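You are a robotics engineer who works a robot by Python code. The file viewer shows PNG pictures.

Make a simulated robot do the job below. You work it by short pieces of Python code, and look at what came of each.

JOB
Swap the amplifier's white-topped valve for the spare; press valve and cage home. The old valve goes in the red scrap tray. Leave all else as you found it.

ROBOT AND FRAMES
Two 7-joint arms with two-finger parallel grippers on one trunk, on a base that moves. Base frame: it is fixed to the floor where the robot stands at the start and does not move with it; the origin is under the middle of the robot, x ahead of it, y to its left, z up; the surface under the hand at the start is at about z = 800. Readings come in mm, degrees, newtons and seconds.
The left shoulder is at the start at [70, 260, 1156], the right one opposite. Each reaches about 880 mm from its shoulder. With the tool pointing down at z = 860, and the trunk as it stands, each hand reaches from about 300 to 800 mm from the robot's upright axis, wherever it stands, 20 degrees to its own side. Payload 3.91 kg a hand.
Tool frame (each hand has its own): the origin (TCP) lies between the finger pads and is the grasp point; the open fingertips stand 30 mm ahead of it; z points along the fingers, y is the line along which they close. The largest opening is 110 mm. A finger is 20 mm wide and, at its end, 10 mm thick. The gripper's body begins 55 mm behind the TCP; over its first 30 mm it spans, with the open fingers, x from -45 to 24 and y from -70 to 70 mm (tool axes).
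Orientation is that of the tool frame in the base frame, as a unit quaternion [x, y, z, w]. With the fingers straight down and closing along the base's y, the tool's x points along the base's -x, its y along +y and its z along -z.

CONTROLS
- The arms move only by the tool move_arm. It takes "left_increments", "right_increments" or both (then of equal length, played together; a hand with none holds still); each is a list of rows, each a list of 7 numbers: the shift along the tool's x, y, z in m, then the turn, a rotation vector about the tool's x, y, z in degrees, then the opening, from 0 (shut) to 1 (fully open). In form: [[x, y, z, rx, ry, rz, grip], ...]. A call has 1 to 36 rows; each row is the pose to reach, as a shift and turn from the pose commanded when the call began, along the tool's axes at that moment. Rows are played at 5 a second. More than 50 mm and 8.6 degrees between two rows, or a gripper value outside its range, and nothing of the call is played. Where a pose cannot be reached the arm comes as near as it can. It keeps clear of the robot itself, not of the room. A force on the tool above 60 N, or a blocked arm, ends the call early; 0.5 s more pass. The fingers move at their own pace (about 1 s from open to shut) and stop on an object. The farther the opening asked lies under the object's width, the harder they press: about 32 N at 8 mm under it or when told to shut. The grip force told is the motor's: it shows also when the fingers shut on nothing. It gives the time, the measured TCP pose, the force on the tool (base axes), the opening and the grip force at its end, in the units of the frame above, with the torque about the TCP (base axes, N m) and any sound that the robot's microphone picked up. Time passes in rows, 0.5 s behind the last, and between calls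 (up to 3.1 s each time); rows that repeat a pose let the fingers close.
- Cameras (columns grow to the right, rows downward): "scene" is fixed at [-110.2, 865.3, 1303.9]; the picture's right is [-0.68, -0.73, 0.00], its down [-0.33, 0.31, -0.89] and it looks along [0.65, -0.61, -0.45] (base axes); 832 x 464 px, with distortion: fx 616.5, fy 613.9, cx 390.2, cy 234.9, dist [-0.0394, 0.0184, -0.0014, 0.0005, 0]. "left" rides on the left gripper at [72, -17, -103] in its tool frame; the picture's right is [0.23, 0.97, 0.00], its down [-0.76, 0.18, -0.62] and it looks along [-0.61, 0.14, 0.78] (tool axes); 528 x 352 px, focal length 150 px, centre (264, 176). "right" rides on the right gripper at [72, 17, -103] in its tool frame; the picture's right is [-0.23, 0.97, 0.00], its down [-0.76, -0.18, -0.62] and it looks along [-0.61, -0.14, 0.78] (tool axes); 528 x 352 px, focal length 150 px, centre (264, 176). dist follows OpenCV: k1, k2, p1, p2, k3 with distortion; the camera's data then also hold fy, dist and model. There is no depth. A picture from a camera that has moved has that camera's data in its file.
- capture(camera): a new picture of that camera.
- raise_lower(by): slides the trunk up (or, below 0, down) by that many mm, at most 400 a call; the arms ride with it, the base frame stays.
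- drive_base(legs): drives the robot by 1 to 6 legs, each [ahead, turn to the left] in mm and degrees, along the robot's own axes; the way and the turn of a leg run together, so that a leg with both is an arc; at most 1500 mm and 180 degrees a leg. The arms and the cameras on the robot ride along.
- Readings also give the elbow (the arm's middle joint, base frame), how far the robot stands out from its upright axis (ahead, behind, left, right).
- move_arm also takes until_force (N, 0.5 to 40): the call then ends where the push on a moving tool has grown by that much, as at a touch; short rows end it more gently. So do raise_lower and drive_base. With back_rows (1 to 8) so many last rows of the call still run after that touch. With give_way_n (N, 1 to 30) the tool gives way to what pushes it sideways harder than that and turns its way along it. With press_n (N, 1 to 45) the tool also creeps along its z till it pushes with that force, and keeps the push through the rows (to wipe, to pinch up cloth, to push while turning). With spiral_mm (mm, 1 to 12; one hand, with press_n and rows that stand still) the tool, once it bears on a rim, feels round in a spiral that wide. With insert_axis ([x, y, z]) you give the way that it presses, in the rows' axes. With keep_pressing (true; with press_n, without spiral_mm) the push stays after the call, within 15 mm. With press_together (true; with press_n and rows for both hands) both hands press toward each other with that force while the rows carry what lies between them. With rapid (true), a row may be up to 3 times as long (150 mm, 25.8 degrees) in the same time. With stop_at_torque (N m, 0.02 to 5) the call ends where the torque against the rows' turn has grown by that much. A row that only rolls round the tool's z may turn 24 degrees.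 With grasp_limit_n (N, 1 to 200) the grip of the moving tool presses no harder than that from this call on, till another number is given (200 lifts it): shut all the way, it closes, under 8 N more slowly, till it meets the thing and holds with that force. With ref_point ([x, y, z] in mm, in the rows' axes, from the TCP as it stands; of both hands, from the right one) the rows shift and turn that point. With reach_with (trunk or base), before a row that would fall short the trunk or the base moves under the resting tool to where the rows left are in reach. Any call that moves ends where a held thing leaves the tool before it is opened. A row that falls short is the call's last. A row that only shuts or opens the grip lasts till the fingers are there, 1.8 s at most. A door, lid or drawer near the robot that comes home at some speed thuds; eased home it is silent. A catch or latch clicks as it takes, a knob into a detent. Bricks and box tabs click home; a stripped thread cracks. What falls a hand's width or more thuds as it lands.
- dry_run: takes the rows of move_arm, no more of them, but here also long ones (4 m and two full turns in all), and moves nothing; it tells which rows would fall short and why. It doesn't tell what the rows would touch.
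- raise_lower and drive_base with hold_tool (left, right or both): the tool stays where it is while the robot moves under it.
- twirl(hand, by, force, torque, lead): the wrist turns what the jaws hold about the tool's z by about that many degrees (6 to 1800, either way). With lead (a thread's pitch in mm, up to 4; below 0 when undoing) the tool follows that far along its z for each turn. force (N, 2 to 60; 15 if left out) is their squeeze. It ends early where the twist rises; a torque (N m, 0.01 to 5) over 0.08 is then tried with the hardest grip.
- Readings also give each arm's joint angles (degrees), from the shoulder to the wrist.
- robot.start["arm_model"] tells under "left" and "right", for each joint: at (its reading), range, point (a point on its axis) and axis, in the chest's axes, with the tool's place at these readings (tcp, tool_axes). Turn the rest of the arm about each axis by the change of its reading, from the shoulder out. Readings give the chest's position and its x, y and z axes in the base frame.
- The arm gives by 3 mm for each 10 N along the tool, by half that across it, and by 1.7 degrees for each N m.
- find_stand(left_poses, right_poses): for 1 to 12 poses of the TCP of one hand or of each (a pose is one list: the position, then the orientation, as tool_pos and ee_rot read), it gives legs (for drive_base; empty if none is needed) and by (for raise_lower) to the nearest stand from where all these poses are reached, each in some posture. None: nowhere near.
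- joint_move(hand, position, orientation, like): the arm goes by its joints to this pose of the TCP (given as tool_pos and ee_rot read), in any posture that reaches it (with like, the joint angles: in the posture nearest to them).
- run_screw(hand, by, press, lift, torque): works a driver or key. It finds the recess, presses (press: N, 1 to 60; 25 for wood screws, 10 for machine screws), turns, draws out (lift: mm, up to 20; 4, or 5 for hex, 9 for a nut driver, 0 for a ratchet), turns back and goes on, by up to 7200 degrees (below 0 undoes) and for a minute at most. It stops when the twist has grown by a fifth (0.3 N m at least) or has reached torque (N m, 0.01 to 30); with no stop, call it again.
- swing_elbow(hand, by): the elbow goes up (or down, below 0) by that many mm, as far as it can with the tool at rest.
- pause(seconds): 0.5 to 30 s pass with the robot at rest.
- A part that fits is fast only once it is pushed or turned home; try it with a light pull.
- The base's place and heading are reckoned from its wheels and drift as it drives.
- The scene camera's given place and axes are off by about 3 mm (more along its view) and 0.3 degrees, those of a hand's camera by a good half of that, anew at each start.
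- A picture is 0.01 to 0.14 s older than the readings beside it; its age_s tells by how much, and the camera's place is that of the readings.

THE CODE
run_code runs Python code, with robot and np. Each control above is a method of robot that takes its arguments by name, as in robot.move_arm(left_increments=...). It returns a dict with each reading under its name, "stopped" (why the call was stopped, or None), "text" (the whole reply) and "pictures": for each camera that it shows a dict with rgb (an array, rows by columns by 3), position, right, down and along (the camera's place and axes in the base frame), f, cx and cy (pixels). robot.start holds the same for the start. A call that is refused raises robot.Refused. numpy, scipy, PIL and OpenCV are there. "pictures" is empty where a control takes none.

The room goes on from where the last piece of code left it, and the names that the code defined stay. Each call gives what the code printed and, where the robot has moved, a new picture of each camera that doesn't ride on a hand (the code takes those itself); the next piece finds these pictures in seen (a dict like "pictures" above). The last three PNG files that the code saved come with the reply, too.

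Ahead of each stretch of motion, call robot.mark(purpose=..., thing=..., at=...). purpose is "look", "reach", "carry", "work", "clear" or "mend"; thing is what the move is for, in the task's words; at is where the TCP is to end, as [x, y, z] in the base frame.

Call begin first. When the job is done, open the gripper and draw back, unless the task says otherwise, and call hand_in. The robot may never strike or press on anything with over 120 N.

Request:
begin()

```text
The code runs in /workdir/runs/start0.
time_s: 0.0
left_tool_pos: [453.1, 442.4, 1123.3]
left_ee_rot: [0.001, 1.0, 0.0, 0.0]
left_force: [-0.1, 0.5, -0.5]
left_torque: [-0.04, 0.04, 0.03]
left_gripper_width: 110.2
left_finger_force: 0.0
left_joint angles: [-21.6, 140.0, 22.4, 105.7, -66.5, 40.9, 134.3]
left_elbow: [207.9, 494.7, 1424.3]
right_tool_pos: [454.4, -40.4, 1050.7]
right_ee_rot: [0.0, 1.0, -0.001, 0.0]
right_force: [0.3, 0.0, -0.1]
right_torque: [-0.02, 0.0, -0.03]
right_gripper_width: 110.0
right_finger_force: 0.1
right_joint angles: [118.0, 7.3, -96.3, 104.1, -80.4, 26.3, -172.5]
right_elbow: [406.0, -277.5, 1332.1]
trunk travel left (down, up): [-666.0, 274.0]
robot x, y, heading: [-1.2, 0.2, -0.0]
stands out: [507.0, 284.0, 577.0, 337.0]
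chest position: [0.6, 1.7, 1157.5]
chest axes: [[1.0, 0.0, -0.0002], [0.0, 1.0, -0.0002], [0.0002, 0.0002, 1.0]]
at 0 s; pictures: scene
```

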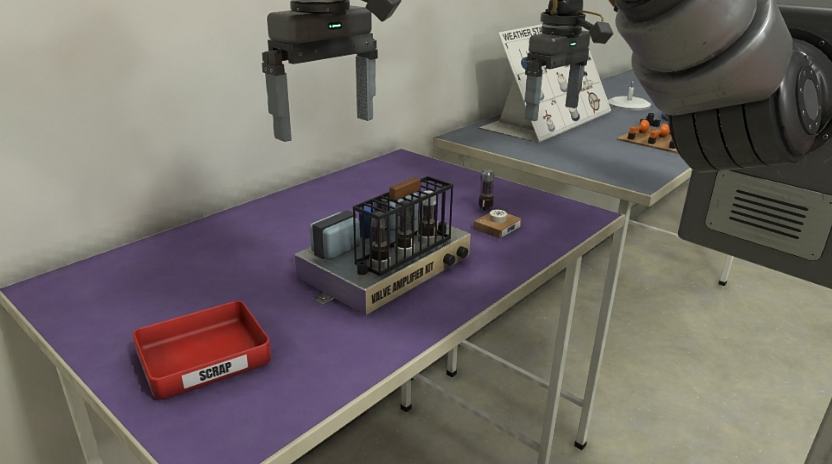

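```python
from PIL import Image
import cv2
print(robot.start.keys())
P={}
for c in ['scene','left','right']:
    r=robot.capture(camera=c)
    p=r['pictures'][c]; P[c]=p
    print(c,{k:v for k,v in p.items() if k!='rgb'})
def save(a,name,s=2,box=None):
    im=Image.fromarray(a)
    if box: im=im.crop(box)
    im=im.resize((int(im.width*s),int(im.height*s)),Image.LANCZOS); im.save(name)
save(P['scene']['rgb'],'s.png',5,(280,150,540,330))
save(P['left']['rgb'],'l.png',2.5)
save(P['right']['rgb'],'r.png',2.5)
print(robot.start['arm_model'])
```

```text
dict_keys(['stopped', 'text', 'time_s', 'left_tool_pos', 'left_ee_rot', 'left_force', 'left_torque', 'left_gripper_width', 'left_finger_force', 'left_joint angles', 'left_elbow', 'right_tool_pos', 'right_ee_rot', 'right_force', 'right_torque', 'right_gripper_width', 'right_finger_force', 'right_joint angles', 'right_elbow', 'trunk travel left (down, up)', 'robot x, y, heading', 'stands out', 'chest position', 'chest axes', 'pictures', 'arm_model'])
scene {'position': array([-110.2,  865.3, 1303.9]), 'right': array([-0.683 , -0.7304,  0.    ]), 'down': array([-0.3287,  0.3073, -0.893 ]), 'along': array([ 0.6523, -0.6099, -0.45  ]), 'f': 616.5, 'cx': 390.2, 'cy': 234.9, 'fy': 613.9, 'dist': array([-0.0394,  0.0184, -0.0014,  0.0005,  0.    ]), 'model': 'radial', 'age_s': 0.02}
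left {'position': array([ 381.2,  425.9, 1227. ]), 'right': array([-0.2271,  0.9738,  0.0013]), 'down': array([0.7625, 0.177 , 0.6224]), 'along': array([ 0.6059,  0.1423, -0.7827]), 'f': 150.5, 'cx': 264.0, 'cy': 176.0, 'age_s': 0.024}
right {'position': array([ 382.8,  -22.6, 1153.8]), 'right': array([ 2.263e-01,  9.741e-01, -7.000e-04]), 'down': array([ 0.7617, -0.1765,  0.6236]), 'along': array([ 0.6072, -0.1416, -0.7818]), 'f': 150.5, 'cx': 264.0, 'cy': 176.0, 'age_s': 0.037}
{'left': {'at': [-21.63, 139.96, 22.35, 105.66, -66.5, 40.89, 134.33], 'range': [[-66.0, 170.0], [-23.0, 147.0], [-147.0, 147.0], [2.0, 144.0], [-84.0, 84.0], [-115.0, 115.0], [-172.0, 172.0]], 'point': [[69.8, 187.6, 0.1], [69.8, 260.0, 0.1], [101.8, 333.0, 80.9], [206.0, 494.3, 266.0], [417.0, 405.7, 216.3], [452.5, 442.1, 157.7], [452.5, 442.1, 102.7]], 'axis': [[0.0, -1.0, -0.0002], [0.9296, 0.0001, -0.3685], [-0.2821, -0.6432, -0.7118], [0.1343, 0.7082, -0.6932], [-0.5281, -0.5408, -0.6548], [-0.7154, 0.6987, -0.0001], [-0.0002, -0.0002, 1.0]], 'slides': [False, False, False, False, False, False, False], 'tcp': [452.5, 442.1, -32.3], 'tool_axes': [[-1.0, -0.0001, -0.0002], [-0.0001, 1.0, 0.0002], [0.0002, 0.0002, -1.0]]}, 'right': {'at': [118.02, 7.3, -96.26, 104.15, -80.38, 26.28, -172.46], 'range': [[-66.0, 170.0], [-23.0, 147.0], [-147.0, 147.0], [2.0, 144.0], [-84.0, 84.0], [-115.0, 115.0], [-172.0, 172.0]], 'point': [[69.8, -188.0, 0.1], [69.8, -260.3, 0.0], [169.2, -274.8, 53.0], [406.2, -277.9, 175.3], [420.7, -45.1, 154.3], [454.7, -40.6, 84.8], [454.8, -40.6, 29.8]], 'axis': [[0.0, -1.0, -0.0002], [0.4699, 0.0002, -0.8827], [0.8755, -0.1272, 0.4661], [-0.4549, 0.1081, 0.884], [0.8888, 0.1177, 0.443], [-0.1314, 0.9913, 0.0003], [0.0003, 0.0004, -1.0]], 'slides': [False, False, False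, False, False, False, False], 'tcp': [454.8, -40.5, -105.2], 'tool_axes': [[-1.0, -0.0001, -0.0003], [-0.0001, 1.0, 0.0004], [0.0003, 0.0004, -1.0]]}}
at 0 s; pictures: s.png, l.png, r.png
```

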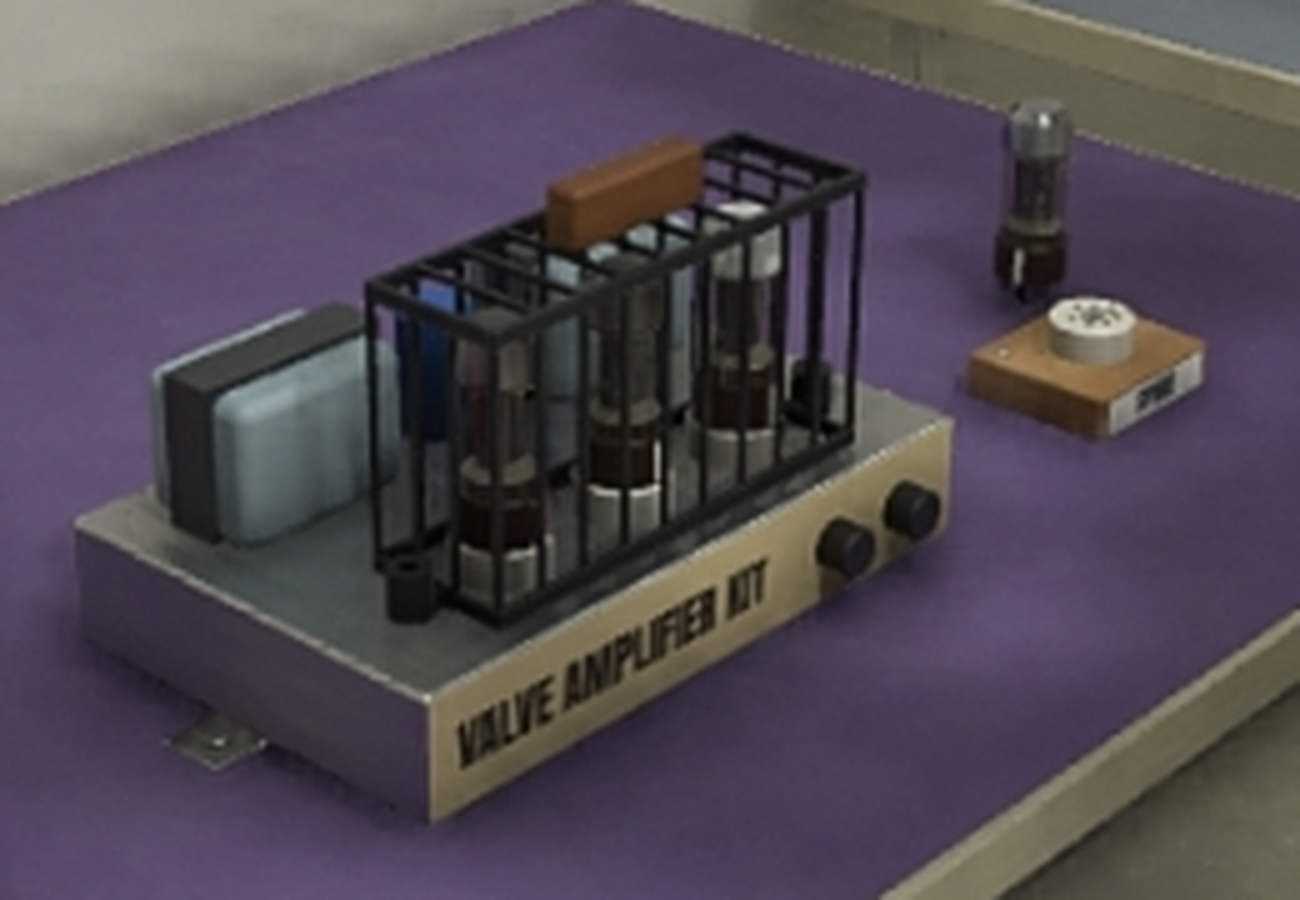

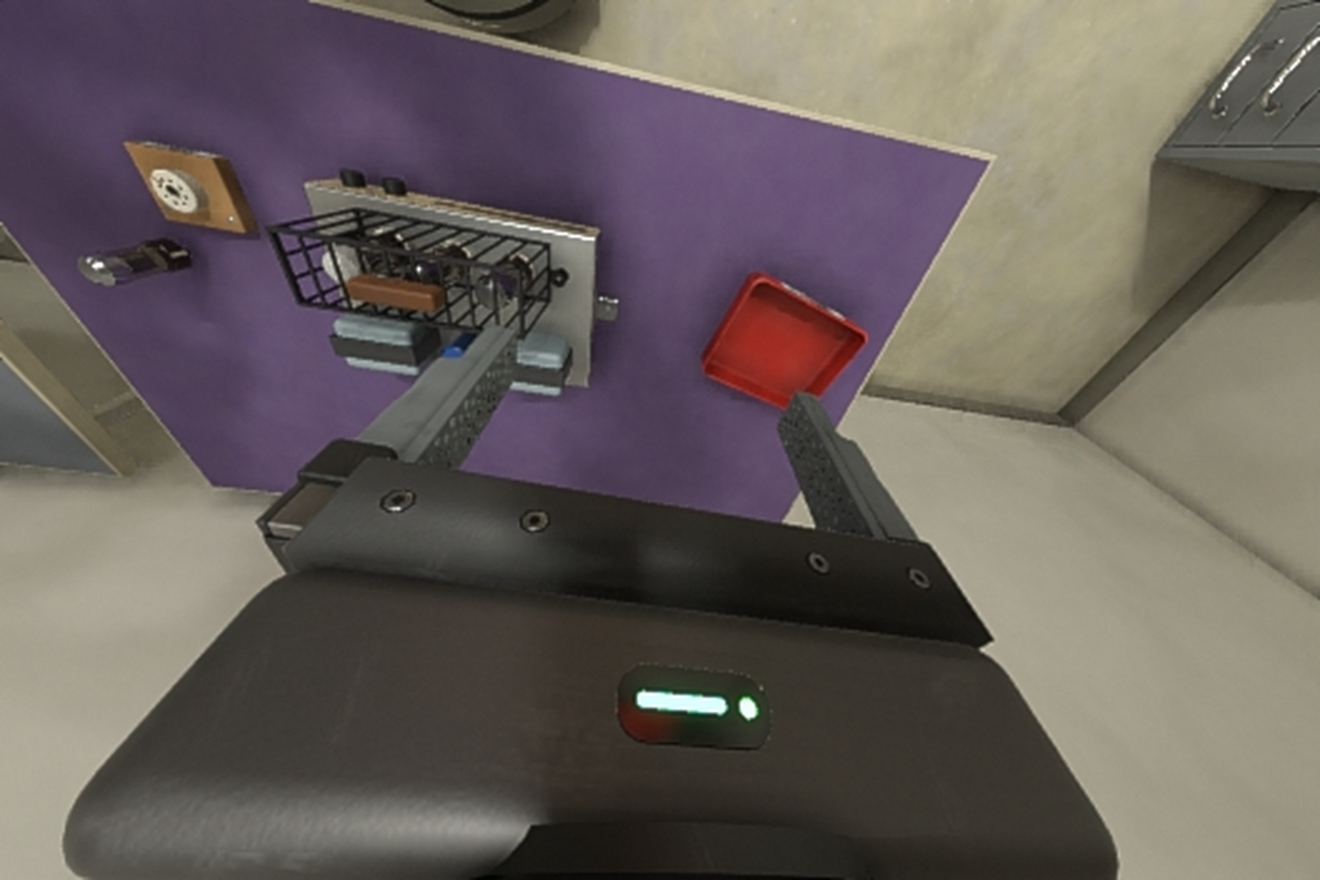

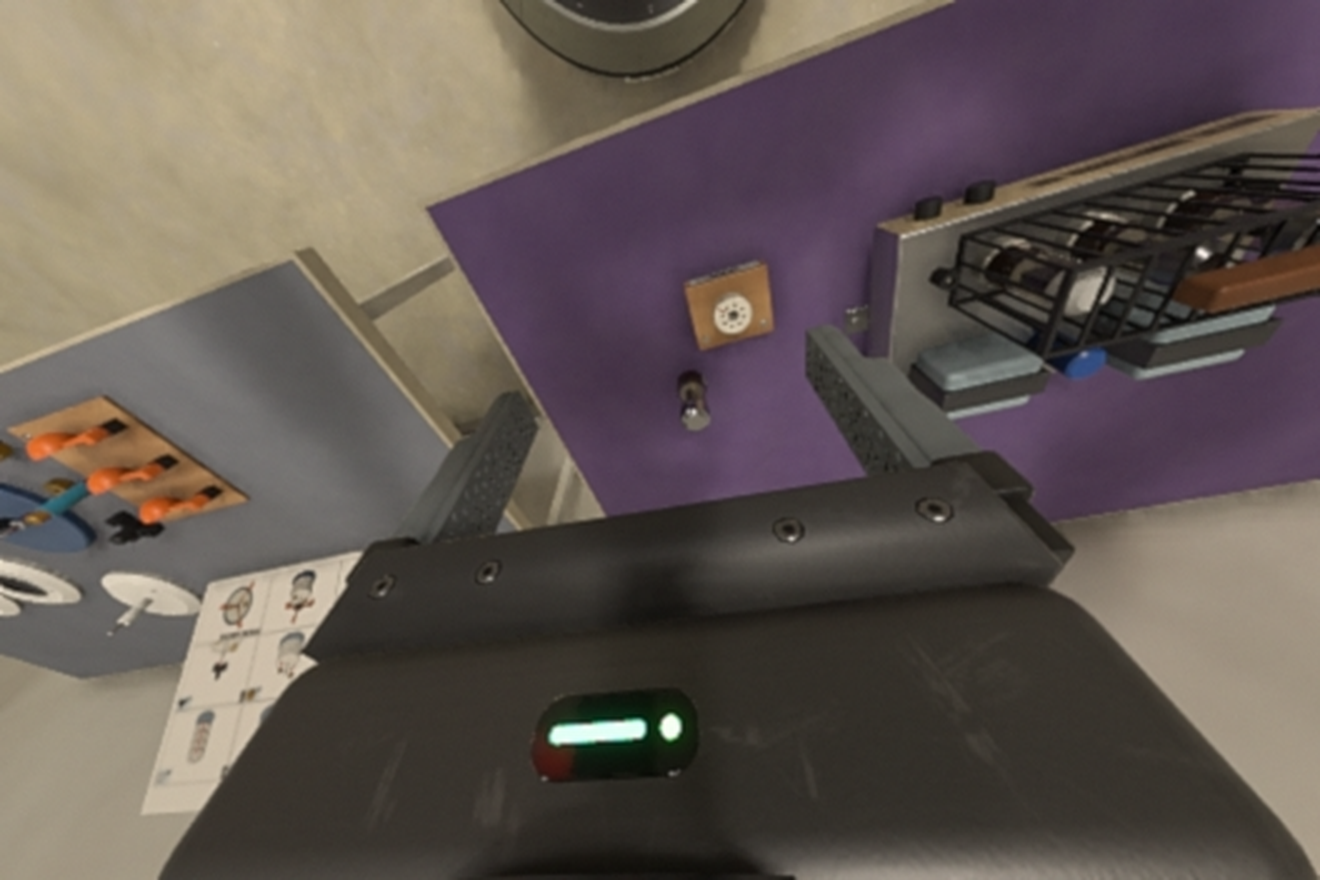

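```python
from scipy.spatial.transform import Rotation as Rot
from PIL import ImageDraw
def ray(p,u,v):
    if 'dist' in p:
        K=np.array([[p['f'],0,p['cx']],[0,p.get('fy',p['f']),p['cy']],[0,0,1]])
        x,y=cv2.undistortPoints(np.array([[[u,v]]],float),K,np.array(p['dist']))[0,0]
    else: x,y=(u-p['cx'])/p['f'],(v-p['cy'])/p['f']
    d=p['along']+x*p['right']+y*p['down']; return np.array(p['position'],float),d/np.linalg.norm(d)
def onz(p,u,v,z):
    o,d=ray(p,u,v); return o+d*(z-o[2])/d[2]
def proj(p,X):
    X=np.atleast_2d(X)-p['position']
    x=X@p['right'];y=X@p['down'];z=X@p['along'];x=x/z;y=y/z
    if 'dist' in p:
        k1,k2,p1,p2,k3=p['dist'];r2=x*x+y*y;k=1+k1*r2+k2*r2**2+k3*r2**3
        x,y=x*k+2*p1*x*y+p2*(r2+2*x*x),y*k+p1*(r2+2*y*y)+2*p2*x*y
    return np.stack([p['cx']+p['f']*x,p['cy']+p.get('fy',p['f'])*y],-1).squeeze()
def tri(*obs):
    A=np.zeros((3,3));b=np.zeros(3)
    rs=[ray(*o) for o in obs]
    for o,d in rs:
        M=np.eye(3)-np.outer(d,d);A+=M;b+=M@o
    X=np.linalg.solve(A,b)
    return X.round(1),[round(float(np.linalg.norm(np.cross(X-o,d))),1) for o,d in rs]
def zoom(p,name,box,s=8,pts=None,gain=1,gamma=1,grid=10,lines=None):
    a=p['rgb'] if isinstance(p,dict) else p
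    a=(np.clip((a/255.*gain),0,1)**gamma*255).astype(np.uint8)
    im=Image.fromarray(a).crop(box); im=im.resize((im.width*s,im.height*s),Image.BICUBIC)
    d=ImageDraw.Draw(im)
    T=lambda u,v:((u-box[0]+.5)*s,(v-box[1]+.5)*s)
    if grid:
        for u in range(-(-box[0]//grid)*grid,box[2],grid):
            x=T(u,0)[0]; d.line([x,0,x,8],fill='yellow'); d.text((x+2,8),str(u),fill='yellow')
            for v in range(-(-box[1]//grid)*grid,box[3],grid):
                y=T(0,v)[1]; d.point([(x,y),(x+1,y),(x,y+1),(x-1,y),(x,y-1)],fill='yellow')
        for v in range(-(-box[1]//grid)*grid,box[3],grid):
            y=T(0,v)[1]; d.line([0,y,8,y],fill='yellow'); d.text((10,y-5),str(v),fill='yellow')
    if pts is not None:
        for u,v in np.atleast_2d(proj(p,np.array(pts,float))):
            x,y=T(u,v); d.ellipse([x-1.5,y-1.5,x+1.5,y+1.5],fill='red')
    if lines is not None:
        for L in lines:
            d.line([T(*q) for q in proj(p,np.array(L,float))],fill=(0,255,0))
    im.save(name)
def avg(c,n=8):
    ps=[robot.capture(camera=c)['pictures'][c] for i in range(n)]
    p=dict(ps[-1]); p['rgb']=np.mean([q['rgb'] for q in ps],0).round().astype(np.uint8); return p
P={c:avg(c,4) for c in ['scene','left','right']}
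zoom(P['scene'],'s.png',(340,160,540,290),7,gamma=.7)
zoom(P['left'],'l.png',(20,40,260,170),6,gamma=.7)
zoom(P['right'],'r.png',(260,40,528,190),5,gamma=.7)
print(robot.capture(camera='left')['text'])
```

```text
taken
at 0 s; pictures: s.png, l.png, r.png
```

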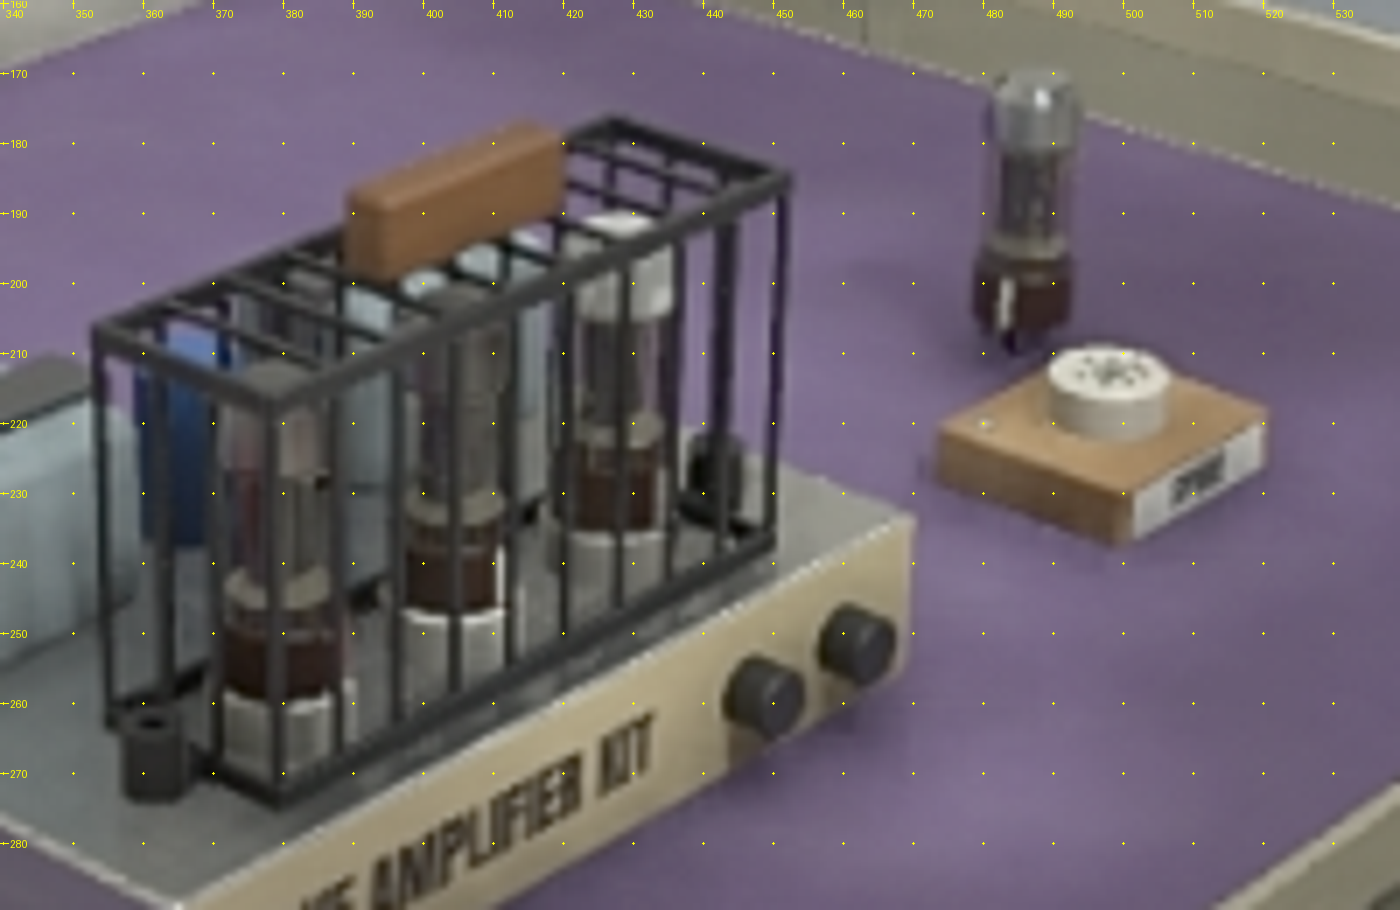

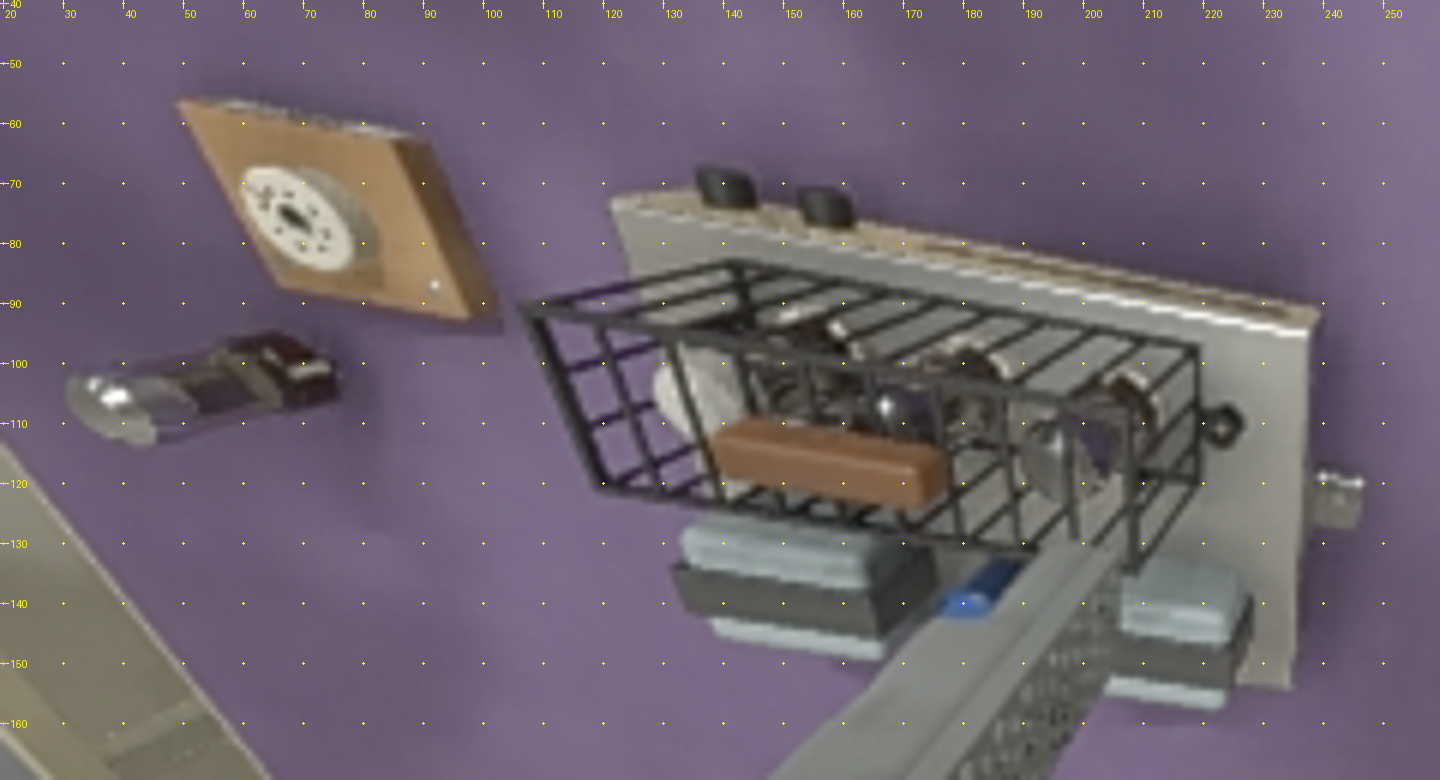

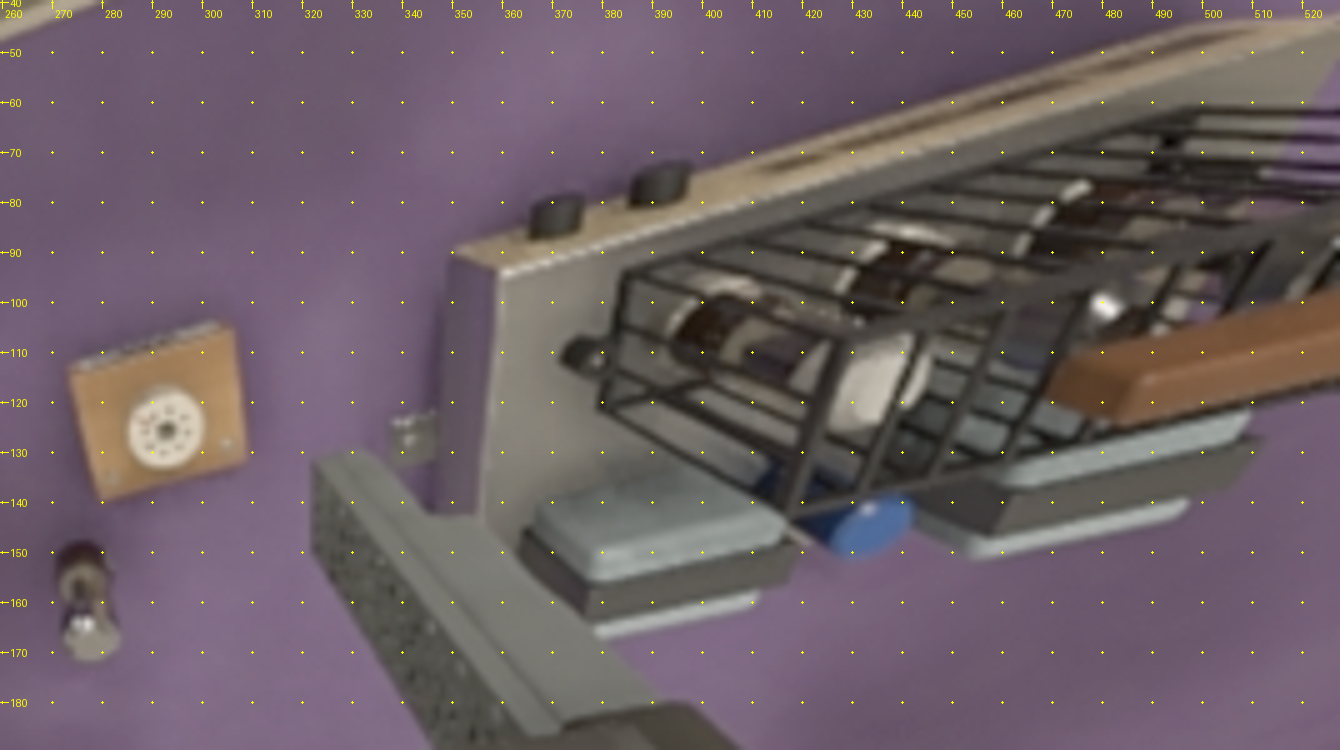

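```python
S,L,R=P['scene'],P['left'],P['right']
print('spare socket',tri((S,498,212.7),(L,68.5,75.7),(R,293,125.5)))
print('block corner front right',tri((S,520.5,218),(L,49,56.3),(R,273.3,114)))
print('block corner back left',tri((S,473.5,220.5),(L,97.5,92.5),(R,309,131.5)))
print('spare top',tri((S,487.5,171.5),(L,36,108),(R,278,167.5)))
print('spare base',tri((S,485.7,201),(L,67,101),(R,276,153)))
print('spigot',onz(S,484.5,209,800))
print('amp corner FR top',tri((S,470,233.3),(L,121.5,73.3),(R,359.5,94)))
print('amp corner FL top',tri((S,365.5,289),(L,237.5,94.5)))
print('amp corner FR bot',tri((S,469,255),(R,350.5,89.5)))
print('cage top FR',tri((S,451.5,185),(L,107,91),(R,426.5,107)))
print('cage top BR',tri((S,427,177.3),(L,119.5,120.5),(R,417.5,142.5)))
print('cage top FL',tri((S,378.5,216.5),(L,207.5,108)))
print('cage top BL',tri((S,353.5,207),(L,208,134)))
print('cage bot FR',tri((S,449.5,237),(L,142,83.3),(R,385,94.5)))
print('cage bot FL',tri((S,379.5,274),(L,219,97.5),(R,499,61.5)))
print('cage bot BL',tri((S,355.5,262.5),(L,219,119.5)))
print('sleeve L',tri((S,361.5,262.7),(L,222.5,110.5)))
print('sleeve R',tri((S,442,223),(R,378,111.5)))
print('handle R top',tri((S,417,178),(L,140,113),(R,486,119)))
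print('handle L top',tri((S,392.5,187.5),(L,173,120)))
print('old top',tri((S,428,192),(L,135,105),(R,438,116)))
print('tray', [onz(S,u,v,835).round() for u,v in [(134,333),(241,302),(270,343),(153,381)]])
print(tri((S,241,302),(L,281,146)),tri((S,270,343),(L,302,109)),tri((S,153,381),(L,347,135)),tri((S,134,333),(L,318,165)))
zoom(S,'s.png',(465,160,525,240),14,gamma=.6)
zoom(L,'l.png',(25,50,105,120),14,gamma=.6)
zoom(R,'r.png',(260,100,320,180),14,gamma=.6)
```

```text
spare socket (array([512. ,  11.8, 827.4]), [1.2, 0.5, 0.9])
block corner front right (array([485.1, -25.1, 812.8]), [0.9, 1.3, 1.4])
block corner back left (array([539.7,  47.8, 814. ]), [1.4, 0.3, 1.2])
spare top (array([579.5, -36.6, 878. ]), [0.6, 0.1, 0.7])
spare base (array([579.1, -36.7, 814.2]), [1.3, 1.6, 0.6])
spigot [576.15491354 -32.5079424  800.        ]
amp corner FR top (array([476.1, 136.7, 840.5]), [2.3, 1.7, 0.7])
amp corner FL top (array([460.5, 381.8, 841. ]), [1.5, 1.5])
amp corner FR bot (array([473.8, 137.2, 800.8]), [1.8, 1.8])
cage top FR (array([484.9, 177.7, 937.3]), [1.1, 1.3, 0.6])
cage top BR (array([535.2, 182.4, 939.1]), [2.9, 0.1, 2.8])
cage top FL (array([474.6, 342.6, 937.8]), [1.2, 1.2])
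cage top BL (array([526.3, 343.8, 935.9]), [0.2, 0.2])
cage bot FR (array([484.9, 178.6, 845.9]), [2.6, 1.0, 1.7])
cage bot FL (array([474.3, 343.5, 847.2]), [3.3, 1.5, 2.2])
cage bot BL (array([526.9, 343.7, 842.6]), [1.1, 1.1])
sleeve L (array([498.9, 354.4, 857.8]), [0.4, 0.4])
sleeve R (array([510.2, 166.8, 857.7]), [0.2, 0.2])
handle R top (array([504.6, 236. , 959. ]), [1.1, 1.8, 2.5])
handle L top (array([502. , 289.6, 958.6]), [1.0, 1.0])
old top (array([505.3, 208.8, 927.1]), [0.5, 1.5, 1.5])
tray [array([589., 665., 835.]), array([559., 524., 835.]), array([451., 547., 835.]), array([481., 687., 835.])]
(array([568.1, 520.3, 829.5]), [1.0, 1.0]) (array([459.8, 542.3, 828. ]), [0.2, 0.2]) (array([492.6, 686.3, 829.6]), [3.4, 3.4]) (array([609.6, 659.3, 821.9]), [1.0, 1.0])
at 0 s; pictures: s.png, l.png, r.png
```

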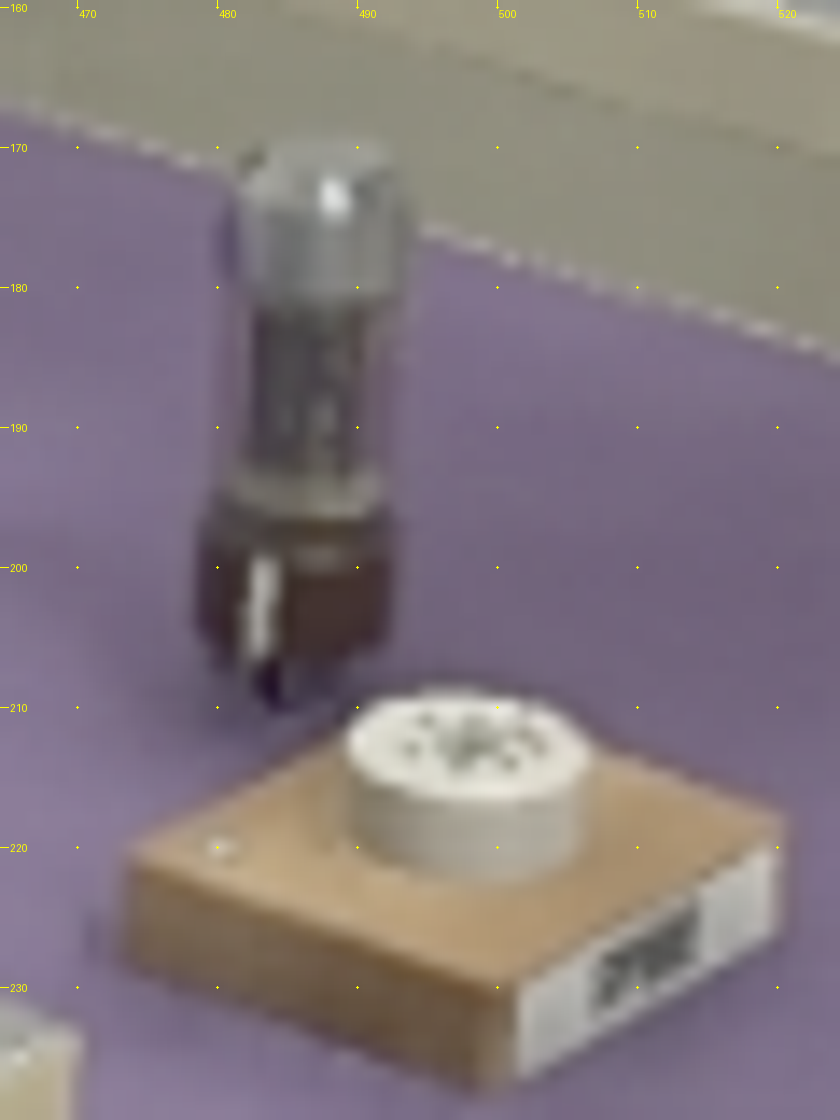

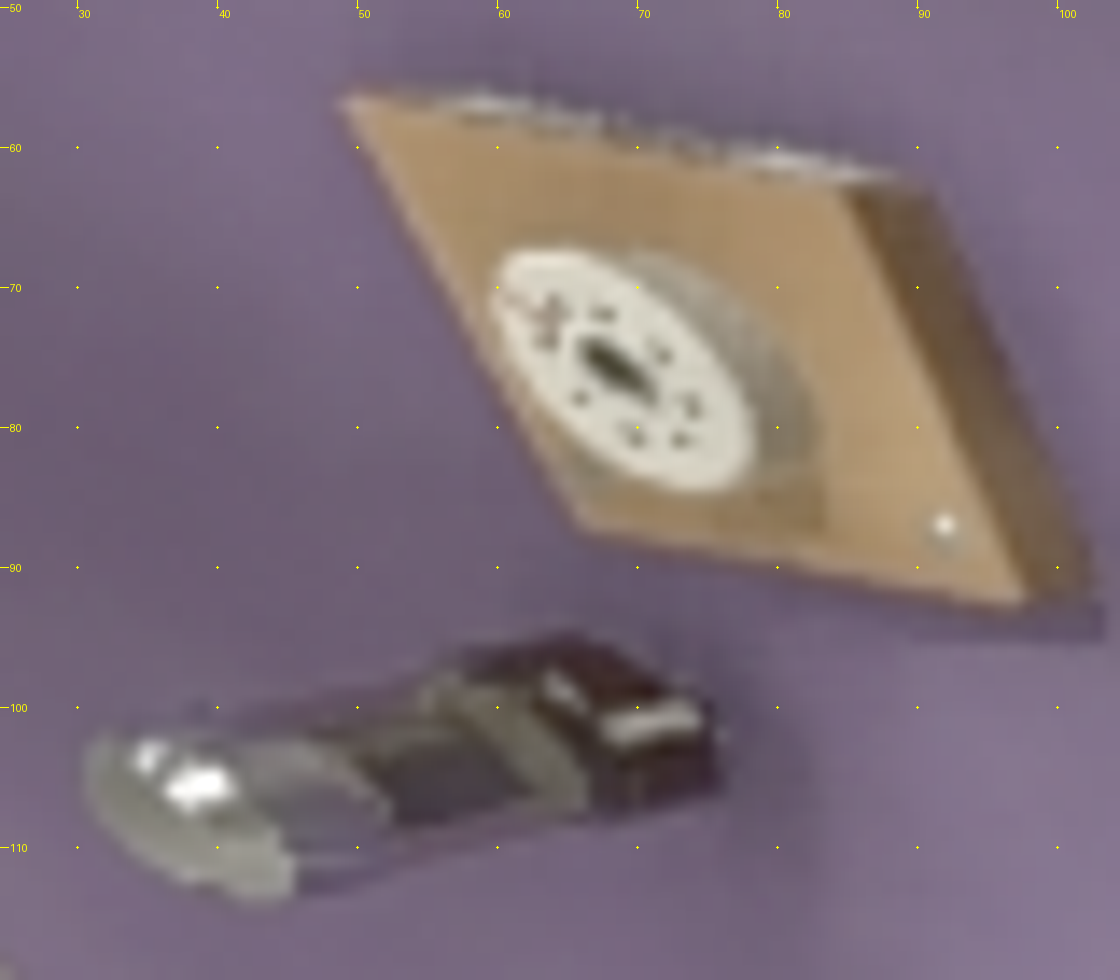

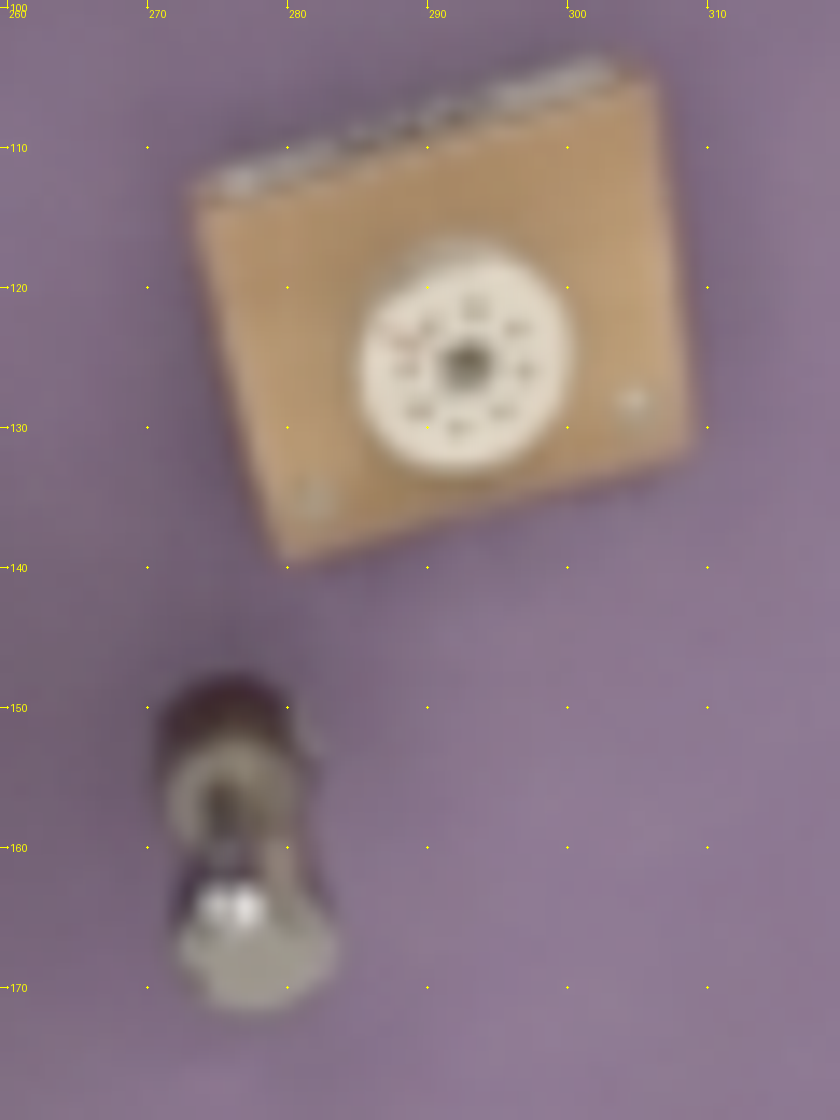

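```python
from scipy.interpolate import CubicSpline, PchipInterpolator
R0=Rot.from_quat([0,1,0,0])
def Ry(yaw): return Rot.from_euler('z',yaw,degrees=True)*R0
def yawof(R): 
    x=R.apply([-1,0,0]); return np.degrees(np.arctan2(x[1],x[0]))
last=dict(robot.start)
CMD={h:[np.array(last[h+'_tool_pos'],float),Rot.from_quat(last[h+'_ee_rot']),1.0] for h in ['left','right']}
def row(h,p,Rr,g,base=None):
    p0,Rc,_=base or CMD[h]
    return [*(Rc.inv().apply(np.array(p,float)-p0)/1000),*(Rc.inv()*Rr).as_rotvec(degrees=True),float(g)]
def dry(h,poses):
    r=robot.dry_run(**{h+'_increments':[row(h,p,Ry(y),1) for p,y in poses]}); print(r['text']); return r
r=dry('right',[((480,110,1060),-43),((505,261,1040),-86.5),((505,261,972),-86.5),((505,261,1100),-86.5),((480,0,1100),-86.5),((450,-280,1100),-86.5)])
print(r.keys())
r=dry('right',[((480,110,1060),45),((505,261,1040),93.5),((505,261,972),93.5),((505,261,1100),93.5),((480,0,1100),93.5),((450,-280,1100),93.5)])
r=dry('right',[((480,110,1060),0),((505,261,1040),3.5),((505,261,972),3.5),((505,261,1100),3.5),((480,0,1100),-20),((450,-280,1100),-50)])
for y in [0,-45,-86.5]:
    r=dry('left',[((507,209,1000),y),((507,209,915),y),((507,209,1020),y),((530,600,1000),y),((530,600,880),y),((530,600,1000),y),((579,-37,1000),y),((579,-37,865),y)])
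```

```text
right hand would fall short: row 2, 3, 4, 5 (row 2: the arm would meet the robot's body; short by 146.0 mm and 41.0 degrees; another posture of the arm reaches the last pose; with reach_with the robot looks for a place from which the rows are in reach)
dict_keys(['stopped', 'text', 'right hand would fall short', 'pictures'])
right hand would fall short: row 1, 2, 3, 4, 5, 6 (row 1: the arm would meet the robot's body; short by 80.0 mm and 24.0 degrees; another posture of the arm reaches the last pose; with reach_with the robot looks for a place from which the rows are in reach)
right hand would fall short: row 2, 3, 4, 5 (row 2: the arm would meet the robot's body; short by 155.0 mm and 4.0 degrees; another posture of the arm reaches the last pose; with reach_with the robot looks for a place from which the rows are in reach)
left hand would fall short: row 1, 2, 3, 7, 8 (row 1: joint 1, 2, 5 at its end (1 is at the shoulder); short by 34.0 mm and 0.0 degrees; the last pose is in reach with the trunk moved by -50.0 mm; with reach_with the robot looks for a place from which the rows are in reach)
left hand would fall short: row 1, 2, 3, 7, 8 (row 1: joint 1, 2, 5 at its end (1 is at the shoulder); short by 34.0 mm and 6.0 degrees; the last pose is in reach with the trunk moved by -50.0 mm; with reach_with the robot looks for a place from which the rows are in reach)
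left hand would fall short: row 1, 2, 3, 7, 8 (row 1: joint 1, 2, 5 at its end (1 is at the shoulder); short by 33.0 mm and 10.0 degrees; the last pose is in reach with the trunk moved by -50.0 mm; with reach_with the robot looks for a place from which the rows are in reach)
at 0 s; pictures: scene
```

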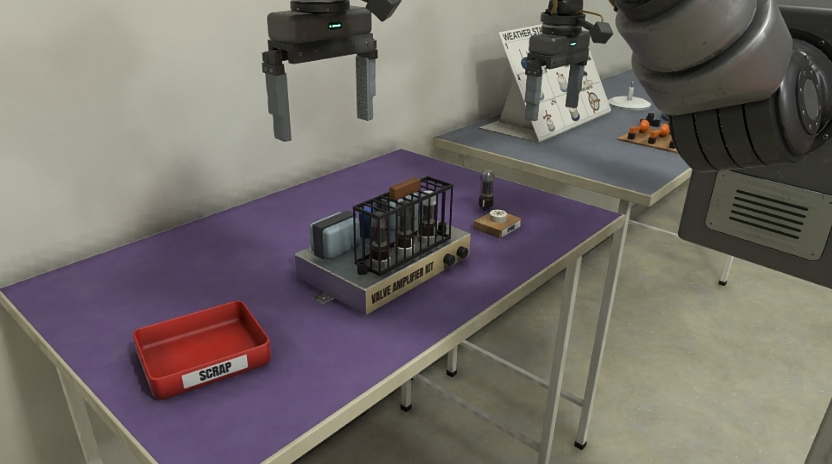

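```python
from scipy.optimize import least_squares
AM=robot.start['arm_model']
def fk(h,q,chest=np.array([0.6,1.7,1157.5])):
    m=AM[h];Rr=np.eye(3);t=np.zeros(3);pts=[]
    for i in range(7):
        p=np.array(m['point'][i]);a=np.array(m['axis'][i])
        pts.append(Rr@p+t+chest)
        Q=Rot.from_rotvec(a*np.radians(q[i]-m['at'][i])).as_matrix()
        t=Rr@(p-Q@p)+t;Rr=Rr@Q
    return Rr@np.array(m['tcp'])+t+chest,Rot.from_matrix(Rr@np.array(m['tool_axes']).T),np.array(pts)
def ik(h,p,Rr,q0,dz=0,w=.02):
    lo,hi=np.array(AM[h]['range']).T
    ch=np.array([0.6,1.7,1157.5+dz])
    def f(q):
        a,b,_=fk(h,q,ch); return np.r_[a-p,(b*Rr.inv()).as_rotvec(degrees=True)*4,w*100*((q-(lo+hi)/2)/(hi-lo)*2)**3]
    s=least_squares(f,np.clip(q0,lo+.1,hi-.1),bounds=(lo,hi),max_nfev=60)
    return s.x,np.linalg.norm(s.fun[:6])
rng=np.random.default_rng(0)
def explore(h,p,y,dz=0,n=8):
    lo,hi=np.array(AM[h]['range']).T;out=[]
    for i in range(n):
        q0=np.array(last[h+'_joint angles']) if i==0 else rng.uniform(lo,hi)
        q,e=ik(h,np.array(p,float),Ry(y),q0,dz)
        if (e<2 or i==0) and not any(np.abs(q-o).max()<8 for o in out):
            out.append(q);print(h,p,y,'cur' if i==0 else '   ',q.round(),round(e,1),'elbow',fk(h,q)[2][3].round())
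explore('left',(505,261,972),-86.5)
explore('left',(507,209,915),0)
explore('left',(579,-37,870),-45)
explore('left',(530,600,880),0)
explore('right',(505,261,972),93.5)
explore('right',(507,209,915),0)
explore('right',(579,-37,870),0)
for y in [0,-45,-90]:
    r=dry('right',[((579,-37,960),y),((579,-37,870),y),((579,-37,1020),y),((507,209,1020),y),((507,209,915),y)])
for y in [3.5,-86.5]:
    r=dry('left',[((505,261,1040),y),((505,261,972),y),((505,261,1090),y),((505,460,1090),y)])
```

```text
left (505, 261, 972) -86.5 cur [-60. 147.  59. 110. -68.  18.  77.] 0.1 elbow [ 367.  445. 1307.]
left (507, 209, 915) 0 cur [-66. 147.  58. 114. -60.  10. 169.] 32.9 elbow [ 380.  446. 1278.]
left (507, 209, 915) 0     [ 110.   27. -118.  108.  -67.   11.  169.] 0.0 elbow [ 405.  407. 1264.]
left (579, -37, 870) -45 cur [-66. 147.  57. 116. -33.   4. 128.] 226.0 elbow [ 380.  446. 1277.]
left (579, -37, 870) -45     [  99.  -14. -119.   58.  -67.   24.  120.] 0.0 elbow [ 428.  143. 1201.]
left (530, 600, 880) 0 cur [-61. 133.  17.  73. -44.  32. 117.] 0.0 elbow [ 316.  533. 1260.]
left (530, 600, 880) 0     [113.  22. 138.  74.  38.  34. 167.] 0.0 elbow [ 396.  422. 1269.]
left (530, 600, 880) 0     [ 105.   56. -125.   64.  -73.   17.   98.] 0.0 elbow [ 300.  561. 1200.]
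left (530, 600, 880) 0     [  99.   16.  112.   65.   72.   18. -172.] 0.0 elbow [ 424.  392. 1204.]
right (505, 261, 972) 93.5 cur [  97.  -23. -147.   22.   69.   94. -172.] 176.5 elbow [ 413.  -95. 1175.]
right (507, 209, 915) 0 cur [ 106.  -23. -114.   67.  -57.   22. -172.] 51.6 elbow [ 397.  -85. 1241.]
right (579, -37, 870) 0 cur [ 114.  -10. -147.   81.  -30.   30. -172.] 7.3 elbow [ 419. -173. 1282.]
right (579, -37, 870) 0     [  99.   -1. -113.   71.  -70.   16.  163.] 0.0 elbow [ 446. -225. 1201.]
right hand would fall short: row 2, 4, 5 (row 2: joint 3, 7 at its end (1 is at the shoulder); short by 45.0 mm and 0.0 degrees; no clear posture reaches the last pose from here; it does with the tool turned by [30.0, 0.0, 0.0] degrees about the base axes; with reach_with the robot looks for a place from which the rows are in reach)
right hand would fall short: row 4, 5 (row 4: the arm would meet the robot's body; short by 116.0 mm and 0.0 degrees; no clear posture reaches the last pose from here; it does with the tool turned by [30.0, 0.0, 0.0] degrees about the base axes; with reach_with the robot looks for a place from which the rows are in reach)
right hand would fall short: row 4, 5 (row 4: the arm would meet the robot's body; short by 113.0 mm and 0.0 degrees; no clear posture reaches the last pose from here; it does with the tool turned by [30.0, 0.0, 0.0] degrees about the base axes; with reach_with the robot looks for a place from which the rows are in reach)
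every row is in reach
every row is in reach
at 0 s; pictures: scene
```

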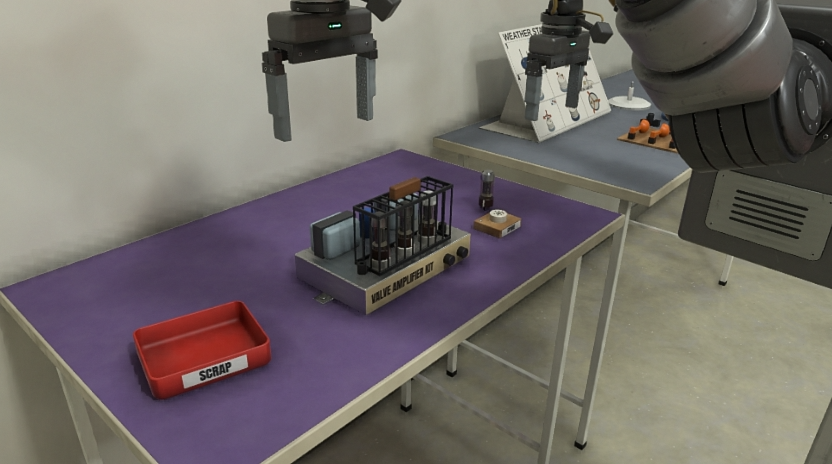

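```python
print('table corner FR',tri((S,624,215),(R,171.5,83.5)))
print('FL',onz(L,395.5,64,798),'front edge',onz(L,125,1,798),onz(S,263,462,798))
print('back',onz(S,401,149.5,798),onz(S,1,290,798))
explore('left',(505,261,1070),-86.5,n=12)
for p,y in [((505,261,972),-86.5),((395,470,930),-86.5),((395,470,1070),-86.5),((700,420,930),-86.5),((579,-37,835),-73),((530,600,850),-60)]:
    q,e=ik('left',np.array(p,float),Ry(y),[110,27,-118,108,-67,11,90]);print(p,q.round(),round(e,1))
zoom(S,'s.png',(240,0,420,160),6,gamma=.7)
zoom(R,'r.png',(365,70,465,140),12,gamma=.6)
zoom(L,'l.png',(120,75,230,135),12,gamma=.6)
```

```text
table corner FR (array([ 380. , -220.3,  793.2]), [3.3, 3.3])
FL [326.06604528 722.79452673 798.        ] front edge [361.00204304 151.90166265 798.        ] [323.72208983 643.55275658 798.        ]
back [ 955.27600276 -168.1495805   798.        ] [897.82916781 757.00067987 798.        ]
left (505, 261, 1070) -86.5 cur [-53. 147.  67. 106. -80.  29.  72.] 0.2 elbow [ 344.  444. 1348.]
left (505, 261, 1070) -86.5     [ 134.   30. -126.  107.  -68.   32.   75.] 0.0 elbow [ 327.  428. 1383.]
(505, 261, 972) [ 121.   32. -124.  110.  -66.   19.   78.] 0.0
(395, 470, 930) [ 127.   69. -130.  121.  -80.    8.   51.] 0.0
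(395, 470, 1070) [ 156.   60. -144.  118.  -84.   28.   48.] 0.0
(700, 420, 930) [  99.   15. -147.   26.  -67.   52.   22.] 6.5
(579, -37, 835) [  95.  -15. -120.   55.  -66.   21.   90.] 0.0
(530, 600, 850) [ 100.   56. -122.   63.  -71.   15.   38.] 0.0
at 0 s; pictures: s.png, r.png, l.png
```

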